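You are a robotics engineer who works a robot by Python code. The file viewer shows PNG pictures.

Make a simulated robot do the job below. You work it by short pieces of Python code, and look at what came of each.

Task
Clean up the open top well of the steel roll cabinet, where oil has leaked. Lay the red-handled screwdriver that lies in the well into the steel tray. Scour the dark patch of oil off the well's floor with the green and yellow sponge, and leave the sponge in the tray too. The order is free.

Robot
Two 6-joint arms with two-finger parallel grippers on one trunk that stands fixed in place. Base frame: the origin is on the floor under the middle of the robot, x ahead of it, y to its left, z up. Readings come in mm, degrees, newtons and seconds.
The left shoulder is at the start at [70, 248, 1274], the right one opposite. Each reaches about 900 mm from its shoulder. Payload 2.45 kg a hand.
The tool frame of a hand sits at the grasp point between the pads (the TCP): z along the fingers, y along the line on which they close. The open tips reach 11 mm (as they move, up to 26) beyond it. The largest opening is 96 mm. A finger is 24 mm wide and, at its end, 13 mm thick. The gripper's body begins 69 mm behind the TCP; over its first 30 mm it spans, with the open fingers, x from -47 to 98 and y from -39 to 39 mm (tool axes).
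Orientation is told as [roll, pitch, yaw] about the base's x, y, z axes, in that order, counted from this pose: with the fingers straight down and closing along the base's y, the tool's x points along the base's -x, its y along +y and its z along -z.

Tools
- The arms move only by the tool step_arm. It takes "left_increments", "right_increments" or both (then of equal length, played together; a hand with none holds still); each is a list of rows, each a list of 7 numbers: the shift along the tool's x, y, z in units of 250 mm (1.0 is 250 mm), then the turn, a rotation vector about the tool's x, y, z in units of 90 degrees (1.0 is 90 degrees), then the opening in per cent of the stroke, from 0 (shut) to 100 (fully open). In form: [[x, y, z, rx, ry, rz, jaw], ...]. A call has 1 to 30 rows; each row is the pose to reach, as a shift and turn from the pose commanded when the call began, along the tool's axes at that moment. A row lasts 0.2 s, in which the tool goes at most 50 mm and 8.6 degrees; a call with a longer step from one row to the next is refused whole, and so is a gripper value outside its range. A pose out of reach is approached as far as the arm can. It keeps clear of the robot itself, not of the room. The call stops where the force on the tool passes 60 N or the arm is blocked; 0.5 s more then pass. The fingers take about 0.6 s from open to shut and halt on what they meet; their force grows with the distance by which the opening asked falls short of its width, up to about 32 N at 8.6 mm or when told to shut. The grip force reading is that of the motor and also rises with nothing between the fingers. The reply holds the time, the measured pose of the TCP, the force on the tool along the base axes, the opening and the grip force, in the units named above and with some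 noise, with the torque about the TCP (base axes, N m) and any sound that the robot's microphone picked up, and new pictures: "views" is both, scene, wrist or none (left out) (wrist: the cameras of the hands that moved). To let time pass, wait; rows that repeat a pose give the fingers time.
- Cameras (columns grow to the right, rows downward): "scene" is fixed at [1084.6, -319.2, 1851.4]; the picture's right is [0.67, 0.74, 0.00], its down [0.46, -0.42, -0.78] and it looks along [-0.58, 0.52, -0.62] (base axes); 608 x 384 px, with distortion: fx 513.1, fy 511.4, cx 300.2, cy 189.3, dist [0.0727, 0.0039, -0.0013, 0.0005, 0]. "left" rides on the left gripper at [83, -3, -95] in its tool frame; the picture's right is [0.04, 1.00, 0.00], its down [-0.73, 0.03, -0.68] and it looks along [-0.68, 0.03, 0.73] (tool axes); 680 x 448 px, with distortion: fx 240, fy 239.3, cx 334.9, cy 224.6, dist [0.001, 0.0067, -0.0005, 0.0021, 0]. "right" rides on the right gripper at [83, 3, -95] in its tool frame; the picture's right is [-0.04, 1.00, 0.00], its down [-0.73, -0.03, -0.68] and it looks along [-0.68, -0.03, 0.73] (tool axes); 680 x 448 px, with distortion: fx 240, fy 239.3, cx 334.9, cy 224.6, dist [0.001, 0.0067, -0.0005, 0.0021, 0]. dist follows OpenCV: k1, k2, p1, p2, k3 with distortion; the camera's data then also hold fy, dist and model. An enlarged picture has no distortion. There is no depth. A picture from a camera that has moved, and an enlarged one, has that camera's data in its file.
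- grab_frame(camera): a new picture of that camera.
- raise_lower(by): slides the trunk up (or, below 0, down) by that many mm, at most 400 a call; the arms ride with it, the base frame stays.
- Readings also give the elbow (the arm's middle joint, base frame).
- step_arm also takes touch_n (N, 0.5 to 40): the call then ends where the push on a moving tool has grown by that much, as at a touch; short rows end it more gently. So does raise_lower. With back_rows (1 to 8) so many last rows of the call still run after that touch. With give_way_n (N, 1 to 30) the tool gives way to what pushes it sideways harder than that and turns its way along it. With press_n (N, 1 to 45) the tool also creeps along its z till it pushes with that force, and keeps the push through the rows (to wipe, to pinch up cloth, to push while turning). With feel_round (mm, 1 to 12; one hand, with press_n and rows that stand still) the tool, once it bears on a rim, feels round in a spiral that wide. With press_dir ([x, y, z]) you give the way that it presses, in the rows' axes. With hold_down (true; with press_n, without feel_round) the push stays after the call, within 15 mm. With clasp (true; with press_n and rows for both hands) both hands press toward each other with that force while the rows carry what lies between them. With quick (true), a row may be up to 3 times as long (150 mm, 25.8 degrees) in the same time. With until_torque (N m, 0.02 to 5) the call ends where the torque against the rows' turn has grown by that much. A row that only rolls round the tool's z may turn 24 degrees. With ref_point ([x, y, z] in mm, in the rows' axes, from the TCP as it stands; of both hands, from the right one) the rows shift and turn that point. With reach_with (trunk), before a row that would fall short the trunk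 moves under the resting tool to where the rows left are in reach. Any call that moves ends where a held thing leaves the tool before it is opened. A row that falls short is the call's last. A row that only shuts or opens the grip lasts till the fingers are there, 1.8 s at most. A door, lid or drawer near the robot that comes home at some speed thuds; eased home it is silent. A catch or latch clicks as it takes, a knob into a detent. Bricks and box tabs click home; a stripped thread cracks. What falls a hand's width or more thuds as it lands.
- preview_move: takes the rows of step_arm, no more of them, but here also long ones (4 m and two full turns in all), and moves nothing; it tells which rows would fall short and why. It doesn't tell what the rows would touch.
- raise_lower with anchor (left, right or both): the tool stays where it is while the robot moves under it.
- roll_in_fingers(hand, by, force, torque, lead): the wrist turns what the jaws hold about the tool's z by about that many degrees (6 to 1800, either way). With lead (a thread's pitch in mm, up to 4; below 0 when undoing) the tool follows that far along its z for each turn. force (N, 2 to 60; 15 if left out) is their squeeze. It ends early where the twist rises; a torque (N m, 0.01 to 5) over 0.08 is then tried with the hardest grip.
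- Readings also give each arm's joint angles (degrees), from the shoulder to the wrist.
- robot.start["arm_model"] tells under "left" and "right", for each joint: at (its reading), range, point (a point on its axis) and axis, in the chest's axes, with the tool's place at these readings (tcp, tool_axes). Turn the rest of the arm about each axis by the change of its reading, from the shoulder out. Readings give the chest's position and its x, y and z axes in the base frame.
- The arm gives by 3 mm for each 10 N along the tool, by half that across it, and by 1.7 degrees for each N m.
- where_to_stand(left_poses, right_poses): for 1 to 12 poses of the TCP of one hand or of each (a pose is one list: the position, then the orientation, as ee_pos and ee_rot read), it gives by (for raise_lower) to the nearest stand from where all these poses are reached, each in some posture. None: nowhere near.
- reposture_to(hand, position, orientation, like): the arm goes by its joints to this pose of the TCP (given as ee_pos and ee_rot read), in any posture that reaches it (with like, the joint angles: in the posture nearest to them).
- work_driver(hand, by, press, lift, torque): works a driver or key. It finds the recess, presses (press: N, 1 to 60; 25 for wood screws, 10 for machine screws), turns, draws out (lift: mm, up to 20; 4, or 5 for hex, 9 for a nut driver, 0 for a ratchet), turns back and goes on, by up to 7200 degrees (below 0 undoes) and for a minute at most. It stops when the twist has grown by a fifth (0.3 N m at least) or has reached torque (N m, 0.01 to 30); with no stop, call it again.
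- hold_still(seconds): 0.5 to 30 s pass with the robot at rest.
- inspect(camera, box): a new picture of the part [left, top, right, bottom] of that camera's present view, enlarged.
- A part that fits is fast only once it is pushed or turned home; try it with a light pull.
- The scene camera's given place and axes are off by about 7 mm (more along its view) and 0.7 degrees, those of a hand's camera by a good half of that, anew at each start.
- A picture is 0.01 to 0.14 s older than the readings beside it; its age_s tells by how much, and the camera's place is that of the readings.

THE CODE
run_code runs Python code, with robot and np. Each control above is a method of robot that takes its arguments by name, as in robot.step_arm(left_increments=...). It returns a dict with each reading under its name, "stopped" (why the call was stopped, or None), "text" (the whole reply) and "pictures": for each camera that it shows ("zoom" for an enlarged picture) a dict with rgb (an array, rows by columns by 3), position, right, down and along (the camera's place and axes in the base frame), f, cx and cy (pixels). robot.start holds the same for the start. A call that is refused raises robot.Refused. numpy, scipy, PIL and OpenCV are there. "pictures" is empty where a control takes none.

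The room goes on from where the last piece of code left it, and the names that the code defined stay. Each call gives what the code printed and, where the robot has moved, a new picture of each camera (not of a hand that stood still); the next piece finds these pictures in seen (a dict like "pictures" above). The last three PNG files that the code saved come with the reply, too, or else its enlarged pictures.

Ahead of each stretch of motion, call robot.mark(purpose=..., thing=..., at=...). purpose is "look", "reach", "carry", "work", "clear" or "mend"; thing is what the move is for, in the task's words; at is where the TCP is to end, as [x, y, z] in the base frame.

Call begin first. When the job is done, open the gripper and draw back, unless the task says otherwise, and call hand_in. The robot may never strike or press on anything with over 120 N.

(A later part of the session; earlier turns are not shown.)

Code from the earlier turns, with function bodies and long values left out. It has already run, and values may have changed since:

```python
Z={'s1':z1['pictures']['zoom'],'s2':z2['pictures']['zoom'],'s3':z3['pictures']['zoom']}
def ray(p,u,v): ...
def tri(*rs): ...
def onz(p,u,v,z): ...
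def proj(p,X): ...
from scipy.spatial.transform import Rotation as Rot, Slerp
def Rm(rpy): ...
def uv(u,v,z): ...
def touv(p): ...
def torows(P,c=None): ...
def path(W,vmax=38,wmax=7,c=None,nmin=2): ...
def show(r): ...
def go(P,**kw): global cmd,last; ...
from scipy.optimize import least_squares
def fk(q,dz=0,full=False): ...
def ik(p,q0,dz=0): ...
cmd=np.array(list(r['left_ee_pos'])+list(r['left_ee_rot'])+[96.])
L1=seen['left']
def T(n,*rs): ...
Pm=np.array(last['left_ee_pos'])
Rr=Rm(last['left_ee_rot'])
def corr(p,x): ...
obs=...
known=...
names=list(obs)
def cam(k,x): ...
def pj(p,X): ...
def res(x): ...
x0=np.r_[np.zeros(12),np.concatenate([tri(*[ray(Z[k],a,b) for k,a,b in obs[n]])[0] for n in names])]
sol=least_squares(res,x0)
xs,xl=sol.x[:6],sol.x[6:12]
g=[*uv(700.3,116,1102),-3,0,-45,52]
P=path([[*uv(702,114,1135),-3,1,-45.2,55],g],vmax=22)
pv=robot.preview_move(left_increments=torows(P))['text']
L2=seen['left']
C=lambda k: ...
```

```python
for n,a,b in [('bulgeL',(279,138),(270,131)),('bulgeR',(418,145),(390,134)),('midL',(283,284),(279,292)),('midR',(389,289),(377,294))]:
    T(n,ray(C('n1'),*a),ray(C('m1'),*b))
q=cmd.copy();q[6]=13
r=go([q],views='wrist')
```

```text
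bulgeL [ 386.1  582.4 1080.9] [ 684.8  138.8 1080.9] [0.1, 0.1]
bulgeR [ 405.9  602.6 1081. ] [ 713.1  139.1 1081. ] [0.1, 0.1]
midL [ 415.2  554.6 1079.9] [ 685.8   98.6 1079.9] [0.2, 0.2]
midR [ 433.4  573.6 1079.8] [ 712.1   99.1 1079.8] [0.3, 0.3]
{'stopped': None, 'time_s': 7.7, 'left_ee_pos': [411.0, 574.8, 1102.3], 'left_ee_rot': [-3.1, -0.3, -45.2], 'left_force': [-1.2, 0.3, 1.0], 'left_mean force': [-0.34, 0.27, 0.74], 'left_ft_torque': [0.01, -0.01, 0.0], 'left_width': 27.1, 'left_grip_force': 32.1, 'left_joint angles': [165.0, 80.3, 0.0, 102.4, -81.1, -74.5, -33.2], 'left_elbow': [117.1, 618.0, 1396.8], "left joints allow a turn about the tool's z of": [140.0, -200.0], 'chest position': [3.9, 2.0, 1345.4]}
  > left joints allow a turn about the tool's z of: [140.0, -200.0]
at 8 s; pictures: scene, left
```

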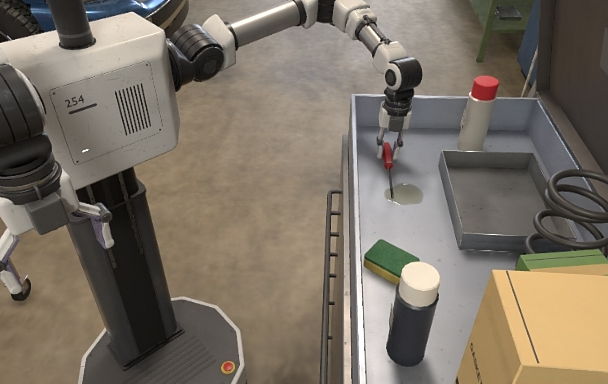

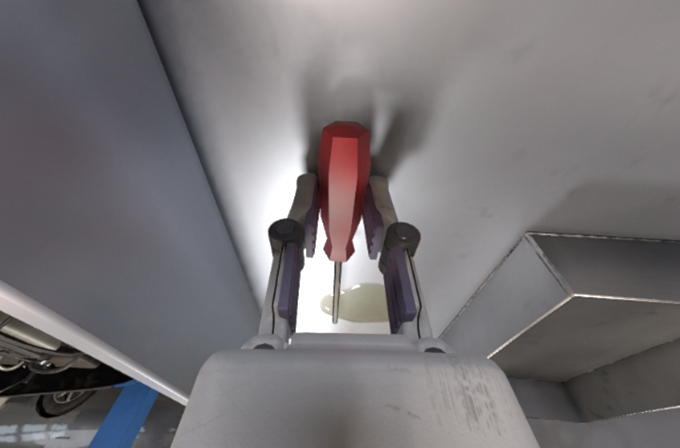

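```python
pl=[*uv(898,30,1104),2,0,-1,13]
robot.mark(purpose='carry',thing='red-handled screwdriver',at=[float(a) for a in pl[:3]])
P=path([[*uv(707,113,1140),-3,0,-45,13],[*uv(745,98,1174),-3,0,-38,13],[*uv(870,42,1174),2,0,-6,13],[*uv(898,30,1135),2,0,-1,13]],vmax=32)
pv=robot.preview_move(left_increments=torows(P))['text'];print(len(P),pv)
for p in P:
    print(touv(p[:3]),p[5].round(),'tip',touv(p[:3]+Rm(p[3:6])@np.array([-172,0,24])))
if 'every row' in pv:
    r=go(P,views='wrist')
    print(touv(r['left_ee_pos']))
```

```text
14 every row is in reach
[ 701.1  115.6 1114.7] -45.0 tip [ 699.8  -56.4 1090.7]
[ 704.1  114.3 1130.4] -45.0 tip [ 702.8  -57.7 1106.4]
[ 710.1  111.7 1146.6] -45.0 tip [ 709.6  -60.3 1122.6]
[ 725.6  105.7 1164.8] -42.0 tip [ 733.4  -66.1 1140.8]
[ 745.8   97.7 1174. ] -38.0 tip [ 766.   -73.1 1150. ]
[ 766.7   88.7 1174. ] -33.0 tip [ 801.6  -79.8 1150. ]
[ 790.1   78.2 1174. ] -27.0 tip [ 843.2  -85.4 1150. ]
[ 814.1   67.3 1174. ] -20.0 tip [ 886.1  -88.9 1150. ]
[ 836.7   57.  1174. ] -14.0 tip [ 925.5  -90.3 1150. ]
[ 856.3   48.1 1174. ] -9.0 tip [ 957.9  -90.7 1150. ]
[ 871.8   41.2 1173.8] -6.0 tip [ 981.5  -91.2 1149.8]
[ 883.5   36.2 1163. ] -3.0 tip [ 998.3  -91.9 1139. ]
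[ 892.1   32.5 1147.1] -2.0 tip [1010.2  -92.6 1123.2]
[ 898.   30. 1135.] -1.0 tip [1018.1  -93.1 1111. ]
{'stopped': 'stopped in row 7 (left hand): the held thing left the tool; the commanded pose is now the measured one', 'time_s': 9.5, 'left_ee_pos': [496.4, 610.1, 1175.9], 'left_ee_rot': [-1.9, 0.3, -28.3], 'left_force': [0.0, -0.8, 0.2], 'left_ft_torque': [-0.01, 0.02, -0.01], 'left_width': 13.6, 'left_grip_force': 0.1, 'left_joint angles': [147.2, 54.2, 0.0, 81.7, -48.8, -63.2, -36.6], 'left_elbow': [213.3, 552.8, 1513.7], "left joints allow a turn about the tool's z of": [130.0, -210.0], 'chest position': [5.5, 2.4, 1345.4]}
  > left joints allow a turn about the tool's z of: [130.0, -210.0]
  > stopped in row 7 (left hand): the held thing left the tool; the commanded pose is now the measured one
[ 782.4   80.4 1175.9]
at 9 s; pictures: scene, left
```

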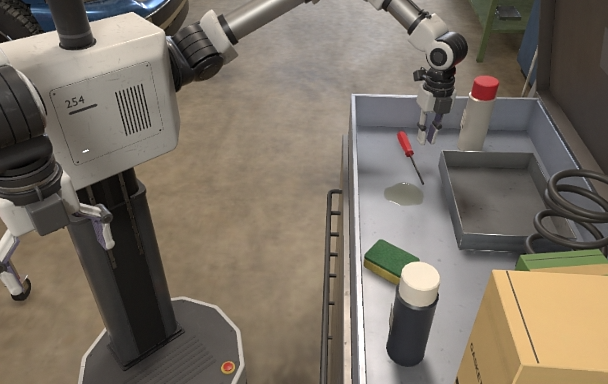

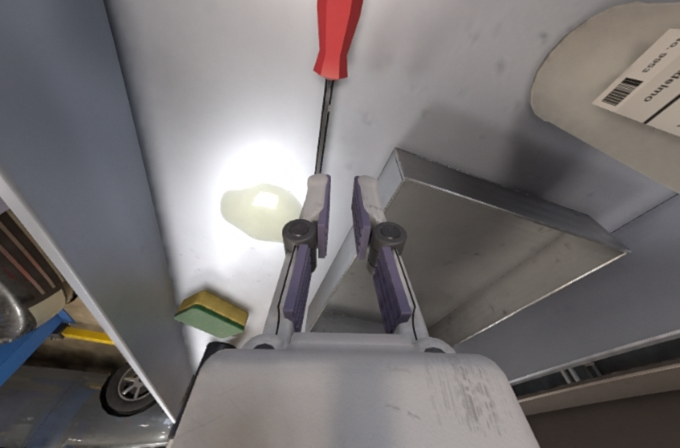

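```python
L3=seen['left']
Z['s7']=robot.inspect(camera='scene',box=[370,115,470,215])['pictures']['zoom']
Z['o1']=robot.inspect(camera='left',box=[240,0,440,270])['pictures']['zoom']
Z['o2']=robot.inspect(camera='left',box=[160,275,270,355])['pictures']['zoom']
print(last['text'])
```

```text
time_s: 9.5
left_ee_pos: [496.4, 610.1, 1175.9]
left_ee_rot: [-1.9, 0.3, -28.3]
left_force: [0.0, -0.8, 0.2]
left_ft_torque: [-0.01, 0.02, -0.01]
left_width: 13.6
left_grip_force: 0.1
left_joint angles: [147.2, 54.2, 0.0, 81.7, -48.8, -63.2, -36.6]
left_elbow: [213.3, 552.8, 1513.7]
right_ee_pos: [565.0, -247.9, 1392.3]
right_ee_rot: [-0.2, 0.2, 0.0]
right_force: [-0.8, -0.4, 0.2]
right_ft_torque: [0.01, 0.03, 0.02]
right_width: 96.1
right_grip_force: 0.1
right_joint angles: [155.5, 0.1, 0.0, 84.5, -0.1, -70.9, 0.0]
right_elbow: [255.8, -249.1, 1674.6]
left joints allow a turn about the tool's z of: [130.0, -210.0]
trunk travel left (down, up): [-829.0, 11.0]
chest position: [5.5, 2.4, 1345.4]
chest axes: [[1.0, 0.0001, -0.0046], [-0.0001, 1.0, -0.0014], [0.0046, 0.0014, 1.0]]
stopped in row 7 (left hand): the held thing left the tool; the commanded pose is now the measured one
at 9 s; pictures: 048_zoom.png, 049_zoom.png, 050_zoom.png
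```

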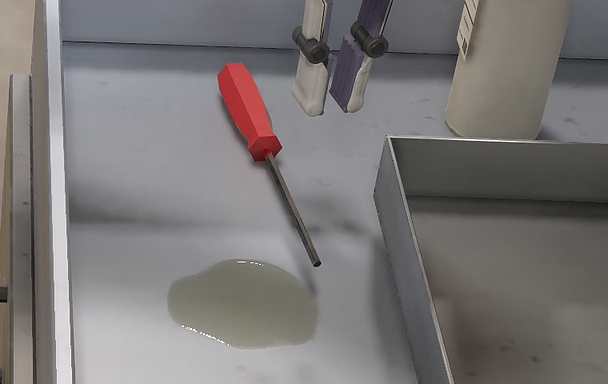

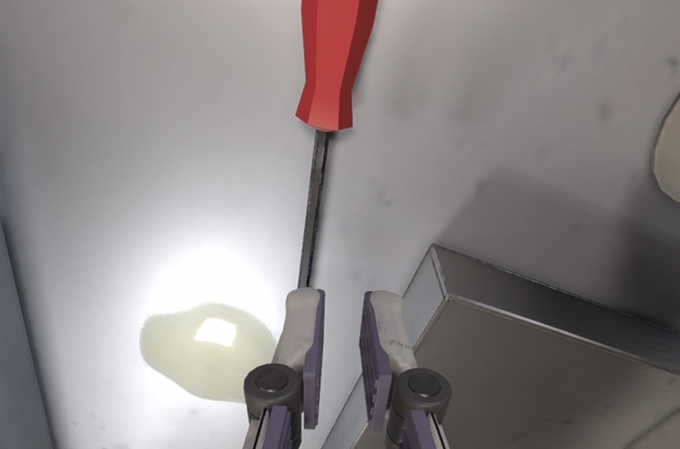

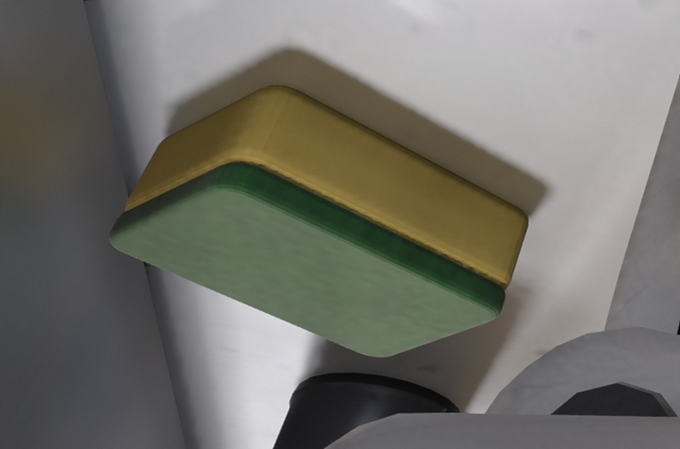

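```python
T('colL',ray(C('o1'),295,115),ray(C('s7'),248,151))
T('colR',ray(C('o1'),353,126),ray(C('s7'),282,146))
T('foot',ray(C('o1'),433,243),ray(C('m3'),298,34),ray(corr(L2,xl),526,234))
T('rim',ray(C('o1'),448,296),ray(C('m3'),342,91),ray(corr(L2,xl),572,295))
T('rim s',ray(C('o1'),448,296),ray(C('s7'),388,137))
for z in (1080,1083):
    print(z,'hand',[touv(onz(C('o1'),*q,z)) for q in [(301,0),(378,0),(295,115),(353,126),(322,135),(304,285)]])
    print('scene',[touv(onz(C('s7'),*q,z)) for q in [(248,151),(282,146),(317,264)]],touv(onz(C('s7'),234,63,z+10.5)))
# floor height from the oil outline in several views
def outline(k,pts,z): return np.array([touv(onz(C(k),*q,z))[:2] for q in pts])
O={'m2':[(138,245),(150,205),(190,178),(240,162),(270,140),(310,110),(360,93),(420,104),(480,135),(530,175),(549,220),(530,285),(490,338),(420,351),(320,358),(250,345),(180,318),(150,288)],
'l2':[(235,310),(243,255),(255,215),(285,178),(320,152),(360,130),(390,123),(410,131),(460,143),(505,142),(518,165),(505,210),(480,255),(445,300),(400,335),(345,364),(290,380),(262,355)],
's7':[(167,300),(180,281),(205,270),(220,261),(250,260),(285,270),(312,292),(318,315),(308,341),(275,347),(235,348),(200,336),(175,321)]}
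for z in (1064,1067,1070,1073):
    print(z,{k:(outline(k,v,z).min(0),outline(k,v,z).max(0)) for k,v in O.items()})
Pm3=np.array(last['left_ee_pos']);R3=Rm(last['left_ee_rot'])
for a,b in [((322,289),(292,92)),((366,291),(330,92))]:
    X=T('tipcorner',ray(C('o1'),*a),ray(C('s7'),*b));print(R3.T@(X-Pm3))
```

```text
colL [ 438.8  613.2 1081.5] [ 743.9  123.3 1081.5] [0.7, 0.7]
colR [ 452.1  632.8 1083.6] [ 767.1  127.8 1083.6] [0.8, 0.8]
foot [ 519.2  647.3 1073.7] [ 824.8   90.6 1073.7] [0.9, 0.4, 1.1]
rim [ 522.2  646.3 1119. ] [ 826.3   87.8 1119. ] [0.6, 0.3, 0.4]
rim s [ 521.2  646.6 1120.4] [ 825.8   88.7 1120.4] [0.2, 0.2]
1080 hand [array([ 737.4,  156.7, 1080. ]), array([ 762.8,  165.4, 1080. ]), array([ 744.4,  122.9, 1080. ]), array([ 768.1,  127.1, 1080. ]), array([ 757.1,  119.7, 1080. ]), array([ 769.8,   48.9, 1080. ])]
scene [array([ 743.6,  125.6, 1080. ]), array([ 767.4,  133.1, 1080. ]), array([ 775.1,    2.7, 1080. ])] [ 741.5  220.5 1090.5]
1083 hand [array([ 737.6,  156.8, 1083. ]), array([ 762.7,  165.3, 1083. ]), array([ 744.6,  123.5, 1083. ]), array([ 767.9,  127.6, 1083. ]), array([ 757. ,  120.3, 1083. ]), array([ 769.5,   50.7, 1083. ])]
scene [array([ 742.8,  121.3, 1083. ]), array([ 766.5,  128.7, 1083. ]), array([ 774.2,   -1.2, 1083. ])] [ 740.6  215.7 1093.5]
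1064 {'m2': (array([681.4, -75.4]), array([772.6,   9. ])), 'l2': (array([687. , -65.6]), array([777. ,  18.3])), 's7': (array([681.2, -63.8]), array([774.4,  25. ]))}
1067 {'m2': (array([681.7, -71.8]), array([771.7,  11.4])), 'l2': (array([685.3, -66.6]), array([774.2,  16.5])), 's7': (array([680.6, -67.3]), array([773.5,  21. ]))}
1070 {'m2': (array([682.1, -68.1]), array([770.8,  13.9])), 'l2': (array([683.5, -67.7]), array([771.5,  14.6])), 's7': (array([680. , -70.9]), array([772.5,  17.1]))}
1073 {'m2': (array([682.5, -64.4]), array([769.9,  16.3])), 'l2': (array([681.7, -68.7]), array([768.8,  12.7])), 's7': (array([679.5, -74.5]), array([771.7,  13.3]))}
tipcorner [ 475.8  606.  1151. ] [ 764.9   92.1 1151. ] [5.2, 5.2]
[ 16.06347434 -12.54045634  25.41420364]
tipcorner [ 487.8  621.9 1149.6] [ 784.7   94.8 1149.6] [0.2, 0.2]
[13.02845978  7.18325858 26.14478977]
at 9 s; pictures: none, as the robot has not moved
```

```python
print('side wall',touv(onz(C('s7'),200,46,1070.5)))
g=[*uv(749.8,162,1098.3),0,0,-35.5,46]
robot.mark(purpose='mend',thing='red-handled screwdriver',at=[float(a) for a in g[:3]])
P=path([[*uv(753,154,1140),-1,0,-35,48],g],vmax=26)
pv=robot.preview_move(left_increments=torows(P))['text'];print(len(P),pv, ik(np.array(g),last['left_joint angles'],70))
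if 'every row' in pv:
    r=go(P,views='wrist')
    print(touv(r['left_ee_pos']))
    Z['p1']=robot.inspect(camera='left',box=[260,90,430,280])['pictures']['zoom']
```

```text
side wall [ 723.6  274.6 1070.5]
7 every row is in reach (array([162.7,  80.8,   0. ,  90.9, -81. , -72.6, -34.6]), 0.0)
{'stopped': None, 'time_s': 11.4, 'left_ee_pos': [416.2, 644.2, 1099.1], 'left_ee_rot': [-0.1, -0.3, -35.4], 'left_force': [-0.8, 0.3, -0.5], 'left_ft_torque': [0.04, 0.03, 0.03], 'left_width': 47.6, 'left_grip_force': 0.0, 'left_joint angles': [169.2, 86.0, 0.0, 92.1, -86.3, -78.7, -33.3], 'left_elbow': [105.0, 625.0, 1365.2], "left joints allow a turn about the tool's z of": [130.0, -200.0], 'chest position': [5.3, 2.7, 1345.0]}
  > left joints allow a turn about the tool's z of: [130.0, -200.0]
[ 749.8  161.2 1099.1]
at 11 s; pictures: scene, left, 053_zoom.png
```

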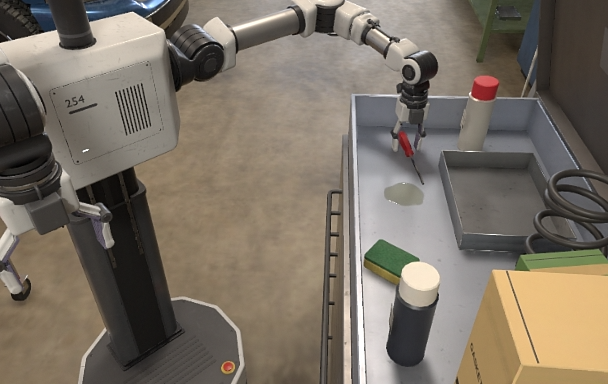

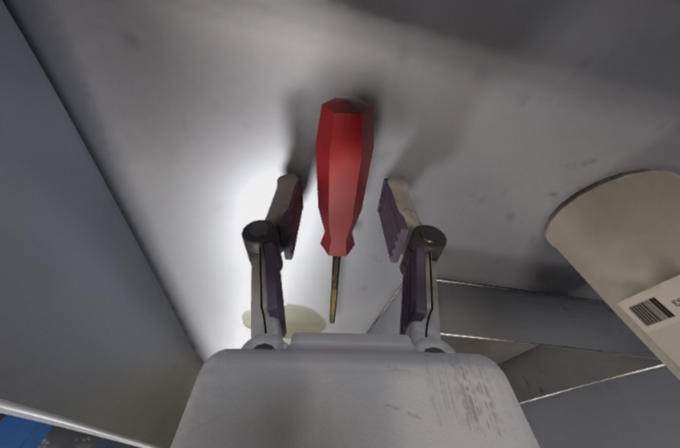

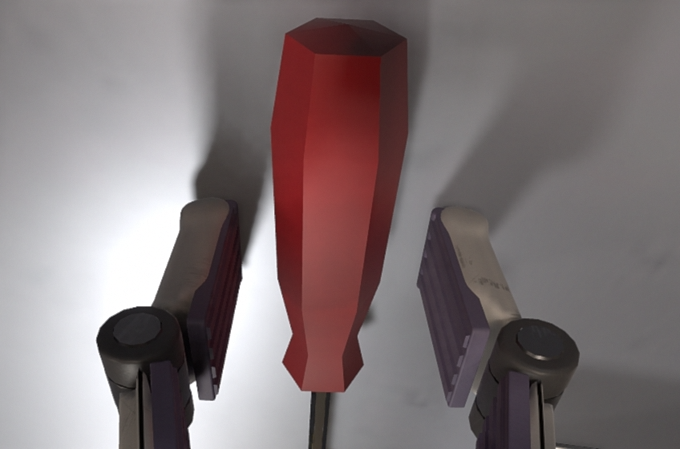

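```python
q=cmd.copy();q[2]=1096.8;q[6]=38
q2=q.copy();q2[6]=12
r=go([q,q2],views='wrist')
Z['p2']=robot.inspect(camera='left',box=[260,90,430,280])['pictures']['zoom']
Z['s8']=robot.inspect(camera='scene',box=[370,110,460,190])['pictures']['zoom']
P=path([[*uv(756,152,1130),-1.5,0,-35,12],[*uv(780,122,1166),-2,0,-30,12],[*uv(876,45,1167),1,0,-6,12],[*uv(896,24,1130),2,0,-1,12]],vmax=26,wmax=5)
print(len(P),robot.preview_move(left_increments=torows(P))['text'])
for p in P:
    print(touv(p[:3]),p[5].round(),'tip',touv(p[:3]+Rm(p[3:6])@np.array([-162,0,19])))
```

```text
{'stopped': None, 'time_s': 12.9, 'left_ee_pos': [416.4, 644.5, 1096.7], 'left_ee_rot': [0.0, 0.0, -35.3], 'left_force': [-0.8, 1.0, 4.9], 'left_ft_torque': [-0.01, -0.01, 0.01], 'left_width': 26.5, 'left_grip_force': 32.0, 'left_joint angles': [166.2, 83.4, 0.0, 91.7, -83.9, -75.9, -33.5], 'left_elbow': [109.5, 620.4, 1377.9], "left joints allow a turn about the tool's z of": [130.0, -200.0], 'chest position': [4.0, 1.6, 1344.4]}
  > left joints allow a turn about the tool's z of: [130.0, -200.0]
15 every row is in reach
[ 750.8  160.  1106.7] -35.0 tip [7.7750e+02 2.0000e-01 1.0877e+03]
[ 753.   156.3 1119.1] -35.0 tip [ 780.1   -3.4 1100.1]
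[ 756.9  150.8 1132.6] -35.0 tip [ 784.7   -8.8 1113.6]
[ 763.5  141.5 1148.8] -34.0 tip [ 794.8  -17.5 1129.8]
[ 773.5  129.1 1163. ] -31.0 tip [ 810.8  -28.6 1144. ]
[ 785.9  116.4 1166.2] -29.0 tip [ 830.7  -39.3 1147.2]
[ 802.1  102.9 1166.5] -25.0 tip [ 857.3  -49.5 1147.5]
[ 820.8   88.6 1166.7] -20.0 tip [ 888.3  -58.6 1147.7]
[ 839.8   74.5 1166.9] -15.0 tip [ 919.7  -66.4 1147.9]
[ 857.    61.4 1167. ] -11.0 tip [ 947.8  -72.7 1148. ]
[ 870.7   50.  1167. ] -7.0 tip [ 969.8  -78.1 1148. ]
[ 880.3   40.7 1165. ] -5.0 tip [ 984.9  -83.  1146. ]
[ 887.4   33.4 1153.6] -3.0 tip [ 996.   -86.9 1134.6]
[ 892.6   27.9 1140.1] -2.0 tip [1003.8  -89.9 1121.2]
[ 896.   24. 1130.] -1.0 tip [1009.   -92.1 1111. ]
at 13 s; pictures: scene, left, 056_zoom.png, 057_zoom.png
```

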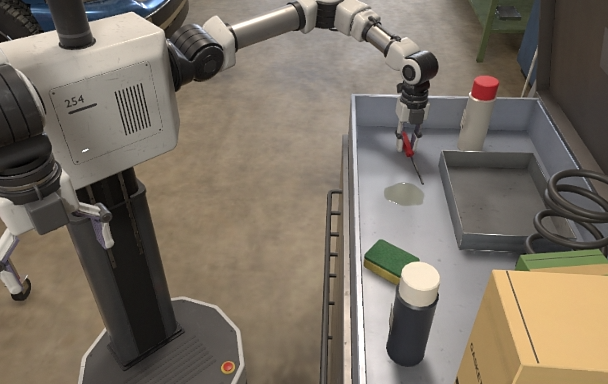

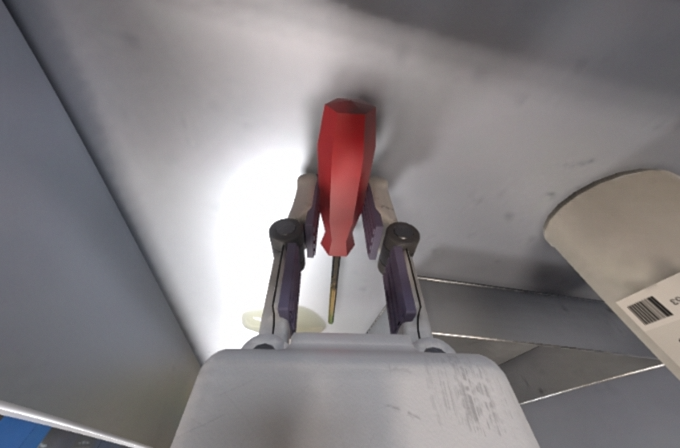

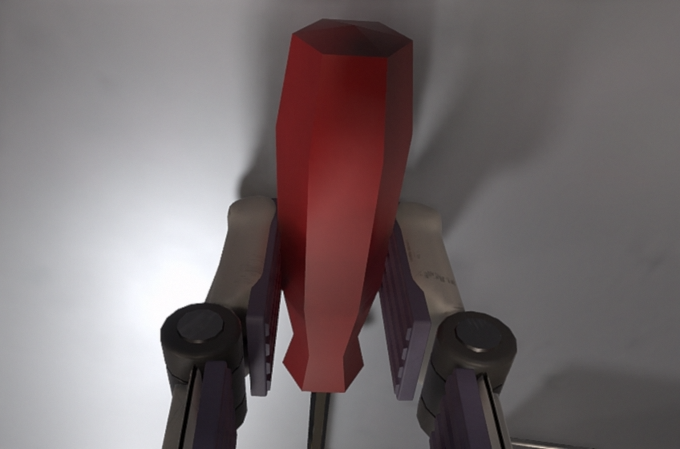

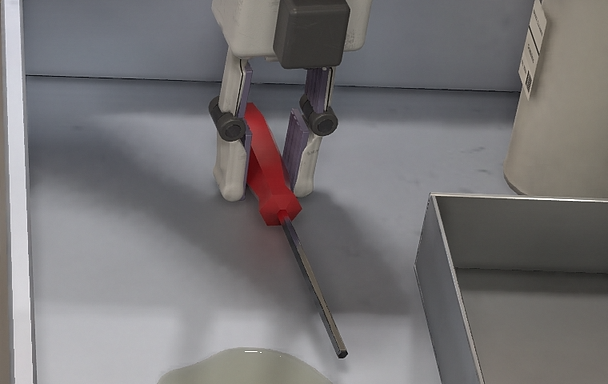

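```python
robot.mark(purpose='carry',thing='red-handled screwdriver',at=[float(a) for a in uv(896,24,1100)])
PP=P.copy()
r=go(PP[:3],views='wrist')
Z['p3']=robot.inspect(camera='left',box=[260,90,430,280])['pictures']['zoom']
Z['s9']=robot.inspect(camera='scene',box=[370,105,460,185])['pictures']['zoom']
```

```text
{'stopped': None, 'time_s': 14.6, 'left_ee_pos': [428.5, 642.0, 1131.7], 'left_ee_rot': [-1.1, -0.2, -34.9], 'left_force': [0.5, -0.1, 0.1], 'left_ft_torque': [0.02, 0.01, -0.03], 'left_width': 26.5, 'left_grip_force': 31.9, 'left_joint angles': [163.5, 76.1, 0.0, 89.8, -75.0, -73.9, -35.3], 'left_elbow': [125.8, 614.5, 1423.3], "left joints allow a turn about the tool's z of": [130.0, -200.0], 'chest position': [4.7, 2.1, 1344.7]}
  > left joints allow a turn about the tool's z of: [130.0, -200.0]
at 15 s; pictures: scene, left, 061_zoom.png, 062_zoom.png
```

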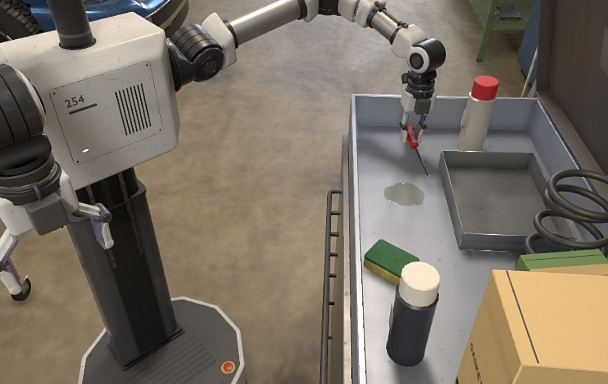

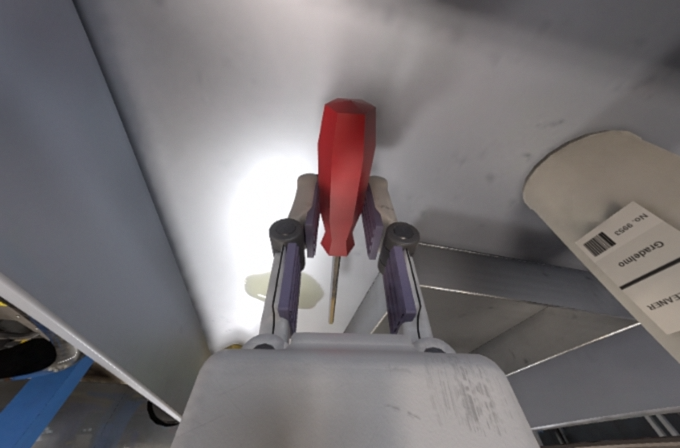

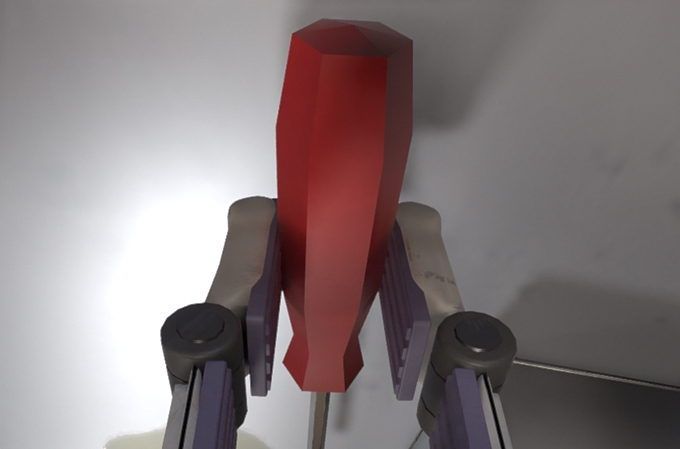

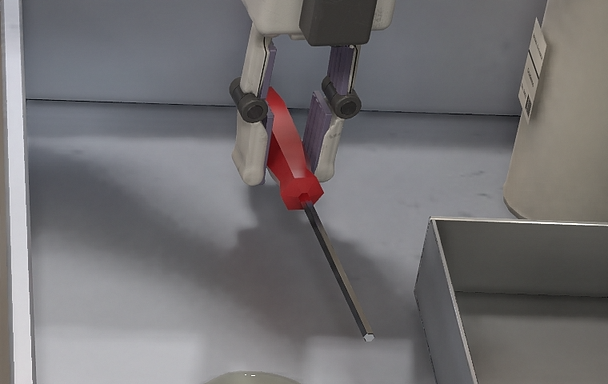

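```python
P=list(PP[3:-1])+[np.array([*uv(895.5,24.5,1123),2,0,-1,12]),np.array([*uv(896,24,1109),2,0,-1,12])]
r=go(P)
if not r['stopped']:
    r=go([np.array([*uv(896,24,z),2,0,-1,12]) for z in (1106,1103.5,1101.5,1100,1098.5,1097)],touch_n=3,views='wrist')
    print(touv(r['left_ee_pos']))
```

```text
{'stopped': None, 'time_s': 17.5, 'left_ee_pos': [614.9, 652.0, 1108.4], 'left_ee_rot': [2.0, 0.0, -1.0], 'left_force': [1.0, -0.4, -0.6], 'left_ft_torque': [0.01, -0.01, -0.03], 'left_width': 26.5, 'left_grip_force': 32.3, 'left_joint angles': [109.4, 38.2, 0.0, 39.1, -14.6, -65.5, -31.8], 'left_elbow': [359.4, 481.6, 1412.1], "left joints allow a turn about the tool's z of": [140.0, -200.0], 'chest position': [5.2, 2.3, 1343.4]}
  > left joints allow a turn about the tool's z of: [140.0, -200.0]
{'stopped': "stopped in row 5 (left hand): the force on the tool changed by as much as was asked; the commanded pose now lies on the row's line, as far along as the tool got", 'time_s': 19.1, 'left_ee_pos': [616.2, 649.5, 1101.9], 'left_ee_rot': [1.9, -0.2, -1.2], 'left_force': [-0.2, -0.6, -0.9], 'left_ft_torque': [0.01, -0.02, -0.03], 'left_width': 26.5, 'left_grip_force': 31.7, 'left_joint angles': [108.5, 38.0, 0.0, 38.8, -14.0, -65.1, -31.9], 'left_elbow': [362.0, 480.0, 1408.4], "left joints allow a turn about the tool's z of": [140.0, -200.0], 'chest position': [5.0, 2.0, 1343.4]}
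  > left joints allow a turn about the tool's z of: [140.0, -200.0]
  > stopped in row 5 (left hand): the force on the tool changed by as much as was asked; the commanded pose now lies on the row's line, as far along as the tool got
[ 895.    23.5 1101.9]
at 19 s; pictures: scene, left
```

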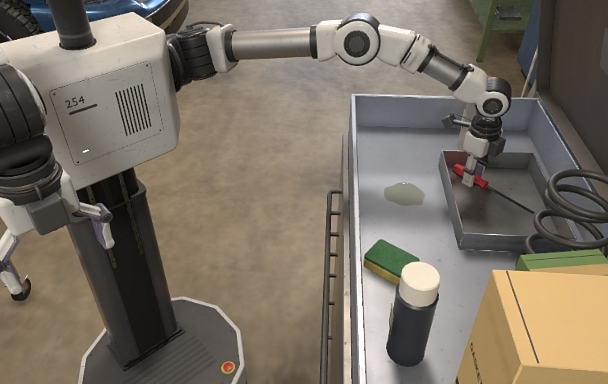

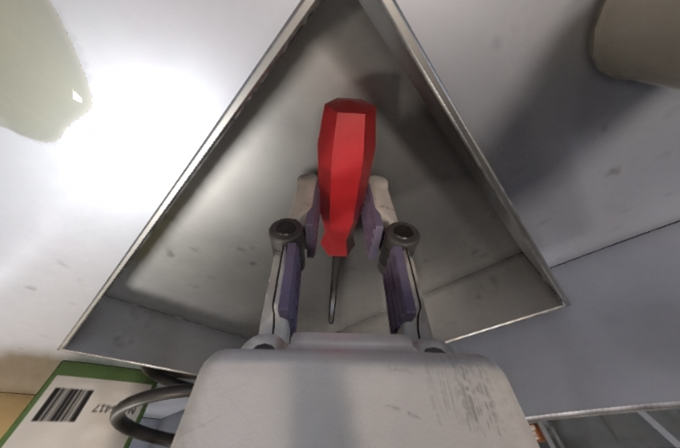

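```python
print('s4',[onz(C('s4'),*q,1101.5) for q in [(226,73),(133,170),(444,186),(335,283)]])
print('l1',[onz(C('l1'),*q,1101.5) for q in [(425,147),(420,380),(240,397),(221,255)]])
print('o2',[onz(C('o2'),*q,1101.5) for q in [(226,180),(512,312),(378,362),(100,243)]])
T('A',ray(C('o2'),226,180),ray(C('s4'),226,73),ray(C('l1'),425,150))
T('C',ray(C('o2'),378,362),ray(C('l1'),240,397))
T('D',ray(C('o2'),100,243),ray(C('s4'),133,170))
for z in (1160,1165,1170,1175):
    print(z,touv(onz(C('l1'),0,417,z)),touv(onz(C('l1'),556,0,z)),'|',touv(onz(corr(L2,xl),0,285,z)),touv(onz(corr(L1,xl),52,0,z)),touv(onz(corr(L1,xl),243,348,z)))
```

```text
s4 [array([ 618.1,  312.7, 1101.5]), array([ 629.4,  249.2, 1101.5]), array([ 709.6,  327.9, 1101.5]), array([ 713.5,  262.3, 1101.5])]
l1 [array([ 618.8,  311.7, 1101.5]), array([ 710.9,  328. , 1101.5]), array([ 721.6,  264.1, 1101.5]), array([ 659.4,  253.8, 1101.5])]
o2 [array([ 618.1,  316.2, 1101.5]), array([ 708.9,  334.4, 1101.5]), array([ 721.5,  269.2, 1101.5]), array([ 629.8,  253.9, 1101.5])]
A [ 619.3  312.7 1100.9] [ 659.  -216.8 1100.9] [1.3, 1.4, 1.0]
C [ 724.8  264.5 1099. ] [ 699.5 -325.5 1099. ] [0.6, 0.6]
D [ 630.1  250.5 1100.5] [ 622.7 -268.4 1100.5] [1.3, 1.3]
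1160 [ 613.3 -344.3 1160. ] [ 614.3 -167.8 1160. ] | [ 591.   131.9 1160. ] [ 599.   188.3 1160. ] [ 606.8  -98.6 1160. ]
1165 [ 610.7 -340.  1165. ] [ 611.6 -167.8 1165. ] | [ 604.7  141.  1165. ] [ 603.7  188.  1165. ] [ 611.2  -86.7 1165. ]
1170 [ 608.  -335.5 1170. ] [ 609.  -167.9 1170. ] | [ 618.4  150.2 1170. ] [ 608.3  187.9 1170. ] [ 615.6  -74.7 1170. ]
1175 [ 605.4 -331.2 1175. ] [ 606.3 -167.9 1175. ] | [ 632.2  159.3 1175. ] [ 613.1  187.7 1175. ] [ 619.9  -62.7 1175. ]
at 19 s; pictures: none, as the robot has not moved
```

```python
robot.mark(purpose='clear',thing='red-handled screwdriver',at=[612.,640.,1160.])
q=cmd.copy();q[6]=46
r=go([q])
robot.mark(purpose='reach',thing='green and yellow sponge',at=[670.,289.,1102.])
P=path([[615,646,1135,2,0,-1,48],[614,615,1172,1,0,0,58],[660,350,1182,0,0,9,86],[670,290,1150,0,0,10,86]],vmax=42)
pv=robot.preview_move(left_increments=torows(P))['text'];print(len(P),pv);print(P.round())
if 'every row' in pv and not r['stopped']:
    r=go(P,views='wrist')
    Z['q1']=robot.inspect(camera='left',box=[230,70,460,270])['pictures']['zoom']
    Z['s10']=robot.inspect(camera='scene',box=[340,130,590,300])['pictures']['zoom']
```

```text
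{'stopped': None, 'time_s': 19.8, 'left_ee_pos': [617.5, 650.8, 1101.6], 'left_ee_rot': [1.8, -0.1, -1.2], 'left_force': [0.0, 0.3, 0.1], 'left_mean force': [0.18, 0.32, 0.13], 'left_ft_torque': [0.06, -0.01, -0.04], 'left_width': 46.3, 'left_grip_force': 0.1, 'left_joint angles': [107.9, 38.0, 0.0, 38.0, -13.5, -65.5, -32.2], 'left_elbow': [360.7, 479.7, 1404.2], "left joints allow a turn about the tool's z of": [140.0, -200.0], 'chest position': [5.0, 2.0, 1343.4]}
  > left joints allow a turn about the tool's z of: [140.0, -200.0]
14 every row is in reach
[[ 6.160e+02  6.480e+02  1.120e+03  2.000e+00 -0.000e+00 -1.000e+00
   4.700e+01]
 [ 6.150e+02  6.440e+02  1.141e+03  2.000e+00  0.000e+00 -1.000e+00
   4.900e+01]
 [ 6.140e+02  6.260e+02  1.166e+03  1.000e+00  0.000e+00 -0.000e+00
   5.500e+01]
 [ 6.140e+02  6.010e+02  1.174e+03  1.000e+00  0.000e+00  0.000e+00
   6.100e+01]
 [ 6.170e+02  5.700e+02  1.176e+03  1.000e+00  0.000e+00  2.000e+00
   6.600e+01]
 [ 6.230e+02  5.350e+02  1.178e+03  0.000e+00  0.000e+00  3.000e+00
   7.100e+01]
 [ 6.300e+02  4.950e+02  1.180e+03  0.000e+00  0.000e+00  4.000e+00
   7.600e+01]
 [ 6.390e+02  4.550e+02  1.181e+03  0.000e+00  0.000e+00  6.000e+00
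   8.000e+01]
 [ 6.470e+02  4.150e+02  1.182e+03  0.000e+00  0.000e+00  7.000e+00
   8.400e+01]
 [ 6.550e+02  3.800e+02  1.182e+03  0.000e+00  0.000e+00  8.000e+00
   8.500e+01]
 [ 6.600e+02  3.490e+02  1.182e+03  0.000e+00  0.000e+00  9.000e+00
   8.600e+01]
 [ 6.640e+02  3.240e+02  1.174e+03  0.000e+00  0.000e+00  9.000e+00
   8.600e+01]
 [ 6.680e+02  3.040e+02  1.160e+03  0.000e+00  0.000e+00  1.000e+01
   8.600e+01]
 [ 6.700e+02  2.900e+02  1.150e+03  0.000e+00  0.000e+00  1.000e+01
   8.600e+01]]
{'stopped': None, 'time_s': 23.0, 'left_ee_pos': [671.9, 288.8, 1148.4], 'left_ee_rot': [0.2, 0.1, 10.1], 'left_force': [-1.0, 0.6, -0.3], 'left_ft_torque': [0.02, 0.03, -0.01], 'left_width': 85.9, 'left_grip_force': 0.0, 'left_joint angles': [123.2, 4.5, 0.0, 70.8, -3.4, -52.1, 8.4], 'left_elbow': [400.5, 277.4, 1525.6], "left joints allow a turn about the tool's z of": [180.0, -160.0], 'chest position': [6.1, -0.9, 1344.3]}
  > left joints allow a turn about the tool's z of: [180.0, -160.0]
at 23 s; pictures: scene, left, 070_zoom.png, 071_zoom.png
```

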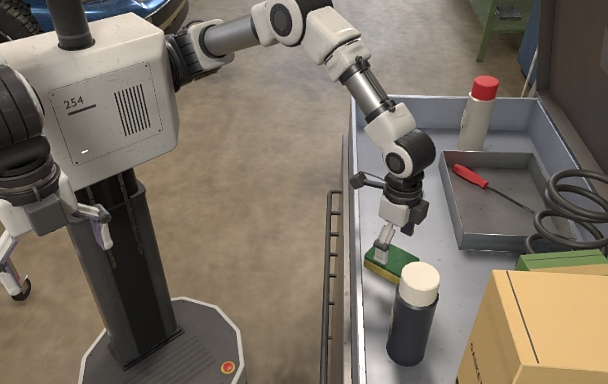

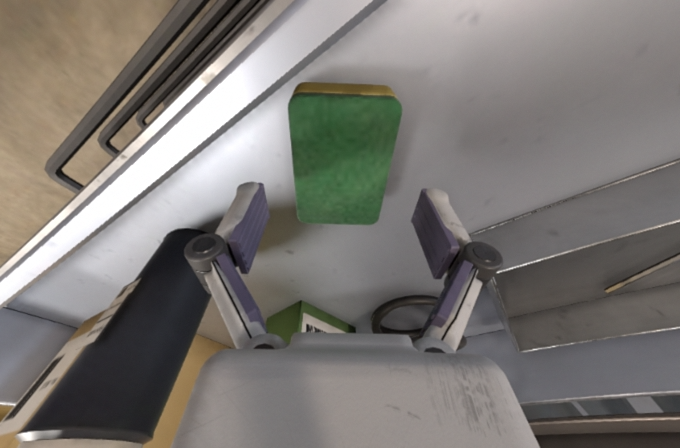

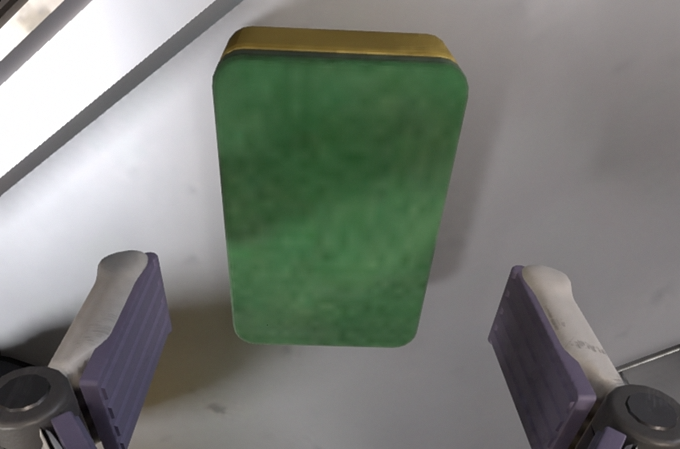

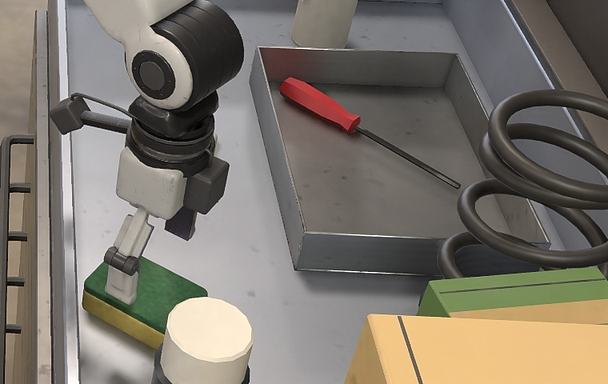

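```python
np.set_printoptions(suppress=True)
cs=np.array([onz(C('q1'),*q,1100.5) for q in [(210,54),(473,63),(414,348),(235,343)]]);print(cs,cs.mean(0))
d=(cs[2]+cs[3]-cs[0]-cs[1]);yaw=np.degrees(np.arctan2(d[1],d[0]));print(yaw)
c=cs.mean(0)
assert np.linalg.norm(c[:2]-[670,289])<8 and abs(yaw-10)<4
robot.mark(purpose='reach',thing='green and yellow sponge',at=[float(c[0]),float(c[1]),1102.])
r=go(path([[c[0],c[1],1102,0,0,yaw,82]],vmax=20))
if not r['stopped']:
    q=cmd.copy();q[6]=50
    r=go([q],views='wrist')
    Z['q2']=robot.inspect(camera='left',box=[230,90,460,300])['pictures']['zoom']
    Z['s11']=robot.inspect(camera='scene',box=[335,175,455,300])['pictures']['zoom']
```

```text
[[ 629.7  247.8 1100.5]
 [ 617.9  310.9 1100.5]
 [ 711.8  328.6 1100.5]
 [ 723.2  264.3 1100.5]] [ 670.65  287.9  1100.5 ]
10.342509197550443
{'stopped': None, 'time_s': 24.9, 'left_ee_pos': [672.9, 289.0, 1101.0], 'left_ee_rot': [0.2, 0.1, 10.5], 'left_force': [-0.1, 0.5, -0.1], 'left_ft_torque': [0.01, 0.0, 0.05], 'left_width': 82.0, 'left_grip_force': 0.1, 'left_joint angles': [118.3, 4.6, 0.0, 70.1, -3.0, -48.0, 8.3], 'left_elbow': [415.3, 278.6, 1494.7], "left joints allow a turn about the tool's z of": [180.0, -160.0], 'chest position': [6.0, -0.6, 1344.3]}
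  > left joints allow a turn about the tool's z of: [180.0, -160.0]
{'stopped': None, 'time_s': 25.7, 'left_ee_pos': [673.5, 288.8, 1103.1], 'left_ee_rot': [0.2, 0.2, 10.5], 'left_force': [-0.7, 0.6, 4.0], 'left_mean force': [-0.32, -0.03, 1.51], 'left_ft_torque': [-0.04, 0.0, -0.01], 'left_width': 52.0, 'left_grip_force': 6.2, 'left_joint angles': [118.3, 4.6, 0.0, 69.8, -3.0, -48.3, 8.3], 'left_elbow': [415.9, 278.8, 1492.4], "left joints allow a turn about the tool's z of": [180.0, -160.0], 'chest position': [6.6, -0.6, 1343.2]}
  > left joints allow a turn about the tool's z of: [180.0, -160.0]
at 26 s; pictures: scene, left, 075_zoom.png, 076_zoom.png
```

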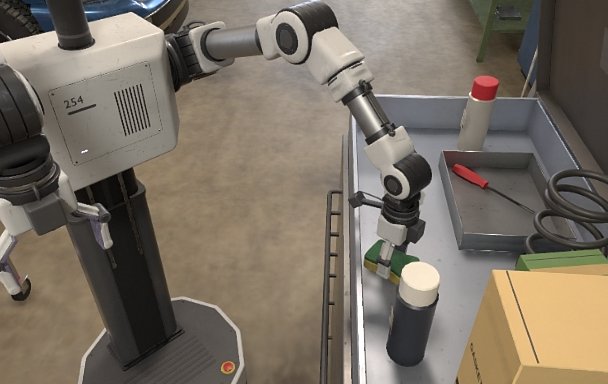

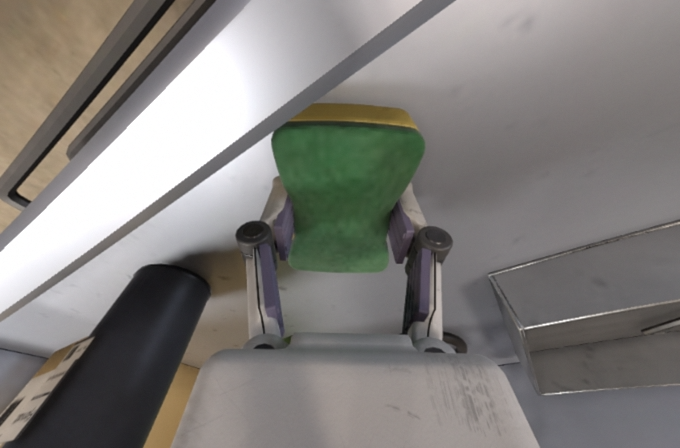

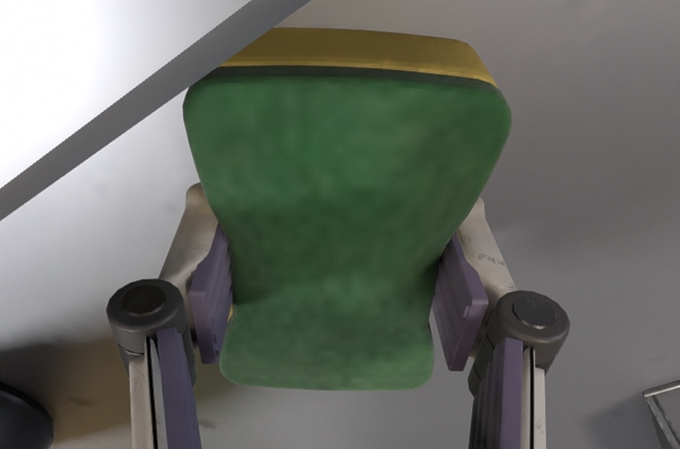

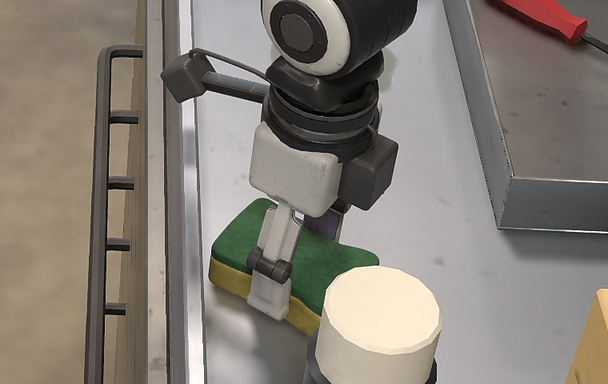

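```python
q=cmd.copy();q[6]=34;q[2]+=1.5
r=go([q],views='wrist')
Z['q3']=robot.inspect(camera='left',box=[230,90,460,300])['pictures']['zoom']
Z['s12']=robot.inspect(camera='scene',box=[350,225,440,295])['pictures']['zoom']
```

```text
{'stopped': None, 'time_s': 26.8, 'left_ee_pos': [672.8, 290.4, 1104.8], 'left_ee_rot': [0.1, 0.2, 10.4], 'left_force': [-0.3, -0.5, 3.5], 'left_ft_torque': [0.04, -0.01, -0.02], 'left_width': 37.2, 'left_grip_force': 10.2, 'left_joint angles': [118.5, 4.6, 0.0, 69.7, -3.0, -48.7, 8.3], 'left_elbow': [411.7, 278.6, 1495.8], "left joints allow a turn about the tool's z of": [180.0, -160.0], 'chest position': [6.6, -0.7, 1343.2]}
  > left joints allow a turn about the tool's z of: [180.0, -160.0]
at 27 s; pictures: scene, left, 079_zoom.png, 080_zoom.png
```

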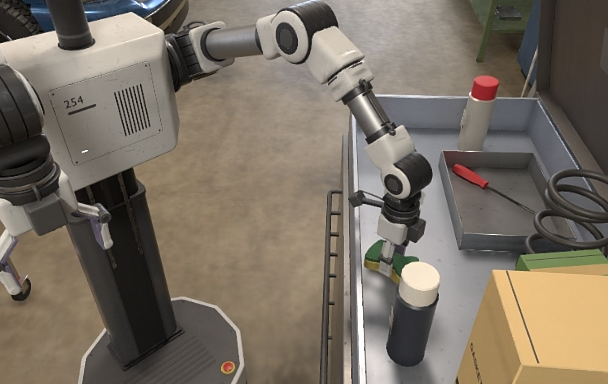

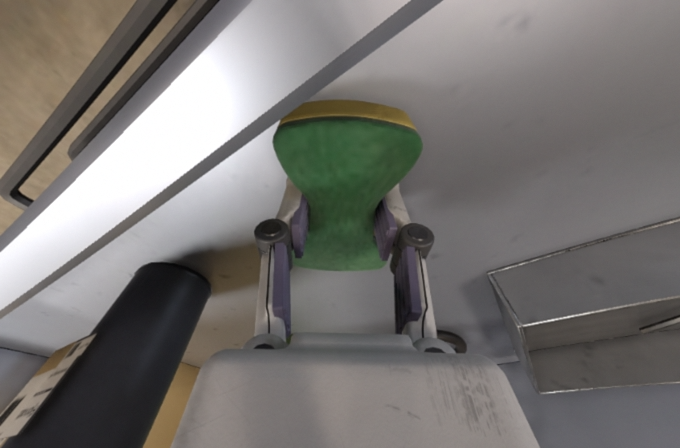

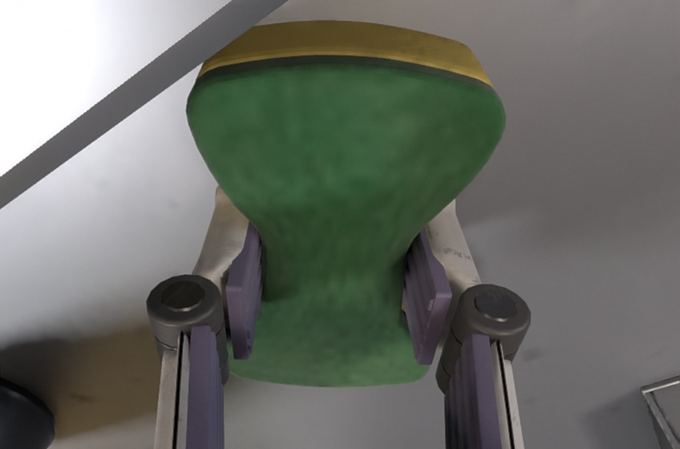

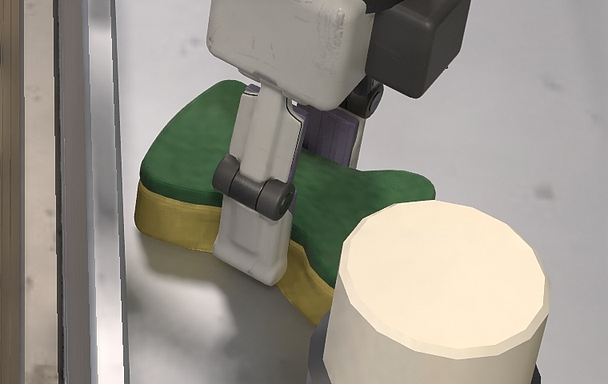

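```python
s0=[*uv(727,-105,1102.5),0,0,-45,34]
robot.mark(purpose='carry',thing='green and yellow sponge',at=[float(a) for a in s0[:3]])
print(touv(cmd[:3]))
P=path([[*uv(688,-260,1126),0,0,5,34],[*uv(724,-125,1124),0,0,-42,34],s0],vmax=30)
pv=robot.preview_move(left_increments=torows(P))['text'];print(len(P),pv)
print([(touv(p[:3]),p[5].round()) for p in P])
if 'every row' in pv:
    r=go(P,views='wrist')
    Z['s13']=robot.inspect(camera='scene',box=[360,165,460,245])['pictures']['zoom']
```

```text
[ 677.8 -270.6 1103.5]
13 every row is in reach
[(array([ 682.1, -266.3, 1115.6]), np.float64(8.0)), (array([ 688., -260., 1126.]), np.float64(5.0)), (array([ 694.7, -251.2, 1126. ]), np.float64(1.0)), (array([ 701. , -239.3, 1126. ]), np.float64(-5.0)), (array([ 706.4, -224.4, 1125.9]), np.float64(-11.0)), (array([ 710.8, -207.2, 1125.7]), np.float64(-18.0)), (array([ 714.3, -188.7, 1125.5]), np.float64(-24.0)), (array([ 717.1, -169.9, 1125.2]), np.float64(-30.0)), (array([ 719.6, -152.2, 1124.8]), np.float64(-36.0)), (array([ 722. , -136.4, 1124.4]), np.float64(-40.0)), (array([ 724.3, -123.2, 1123.6]), np.float64(-42.0)), (array([ 726. , -112.7, 1113. ]), np.float64(-44.0)), (array([ 727. , -105. , 1102.5]), np.float64(-45.0))]
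{'stopped': None, 'time_s': 29.9, 'left_ee_pos': [589.2, 441.5, 1103.4], 'left_ee_rot': [0.1, -0.1, -44.7], 'left_force': [0.4, -1.6, 5.1], 'left_ft_torque': [-0.02, -0.05, 0.03], 'left_width': 37.2, 'left_grip_force': 10.4, 'left_joint angles': [127.4, 26.3, 0.0, 84.9, -23.7, -41.6, -48.1], 'left_elbow': [356.2, 413.3, 1523.3], "left joints allow a turn about the tool's z of": [120.0, -220.0], 'chest position': [6.3, -0.9, 1343.3]}
  > left joints allow a turn about the tool's z of: [120.0, -220.0]
at 30 s; pictures: scene, left, 084_zoom.png
```

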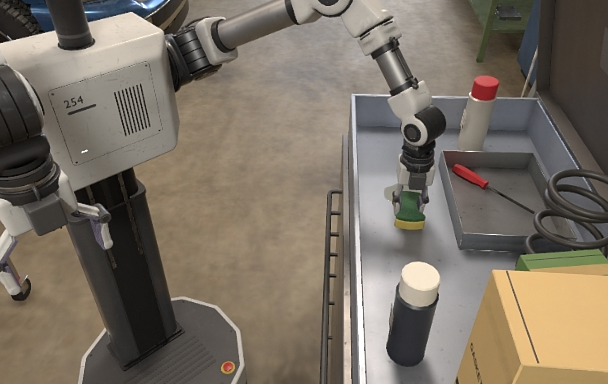

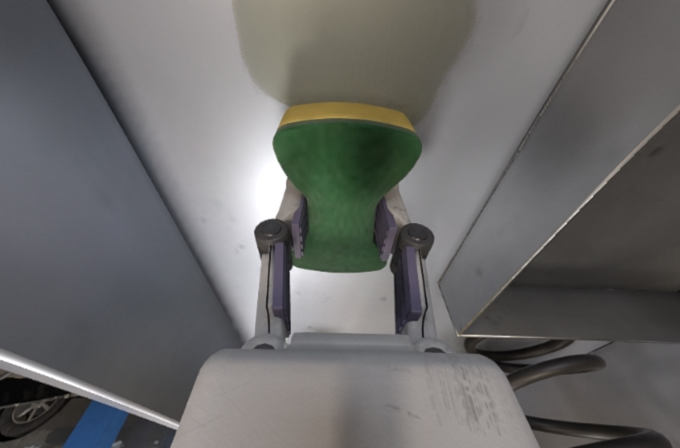

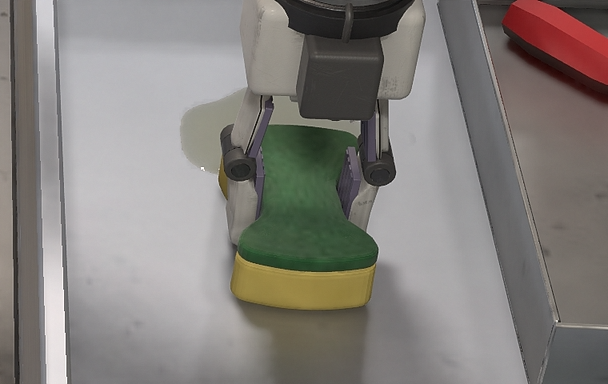

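```python
def strokes(pts,step=24):
    c=touv(cmd[:3]);prev=np.array(c[:2]);out=[]
    for p in pts:
        p=np.array(p,float);n=max(1,int(np.ceil(np.linalg.norm(p-prev)/step)))
        for i in range(1,n+1):
            a=prev+(p-prev)*i/n;out.append(np.array([*uv(a[0],a[1],cmd[2]),0,0,-45,34]))
        prev=p
    return out
P=strokes([(727,22),(714,34),(701,22),(701,-72),(716,-86),(738,-86),(753,-72),(753,50),(748,72)],step=22)
print(len(P))
robot.mark(purpose='work',thing='dark patch of oil',at=[float(a) for a in P[-1][:3]])
pv=robot.preview_move(left_increments=torows(P))['text'];print(pv)
if 'every row' in pv:
    r=go(P,press_n=8,views='wrist');print(touv(r['left_ee_pos']))
    Z['s14']=robot.inspect(camera='scene',box=[360,150,460,230])['pictures']['zoom']
```

```text
24
every row is in reach
{'stopped': None, 'time_s': 35.2, 'left_ee_pos': [480.8, 580.0, 1100.7], 'left_ee_rot': [0.1, -0.3, -44.9], 'left_force': [2.6, -1.3, 8.8], 'left_ft_torque': [0.0, -0.08, -0.04], 'left_width': 37.2, 'left_grip_force': 11.1, 'left_joint angles': [142.4, 56.5, 0.0, 91.7, -57.7, -50.8, -42.9], 'left_elbow': [220.0, 562.1, 1489.3], "left joints allow a turn about the tool's z of": [130.0, -210.0], 'chest position': [4.2, 1.4, 1344.2]}
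  > left joints allow a turn about the tool's z of: [130.0, -210.0]
[ 750.1   70.1 1100.7]
at 35 s; pictures: scene, left, 088_zoom.png
```

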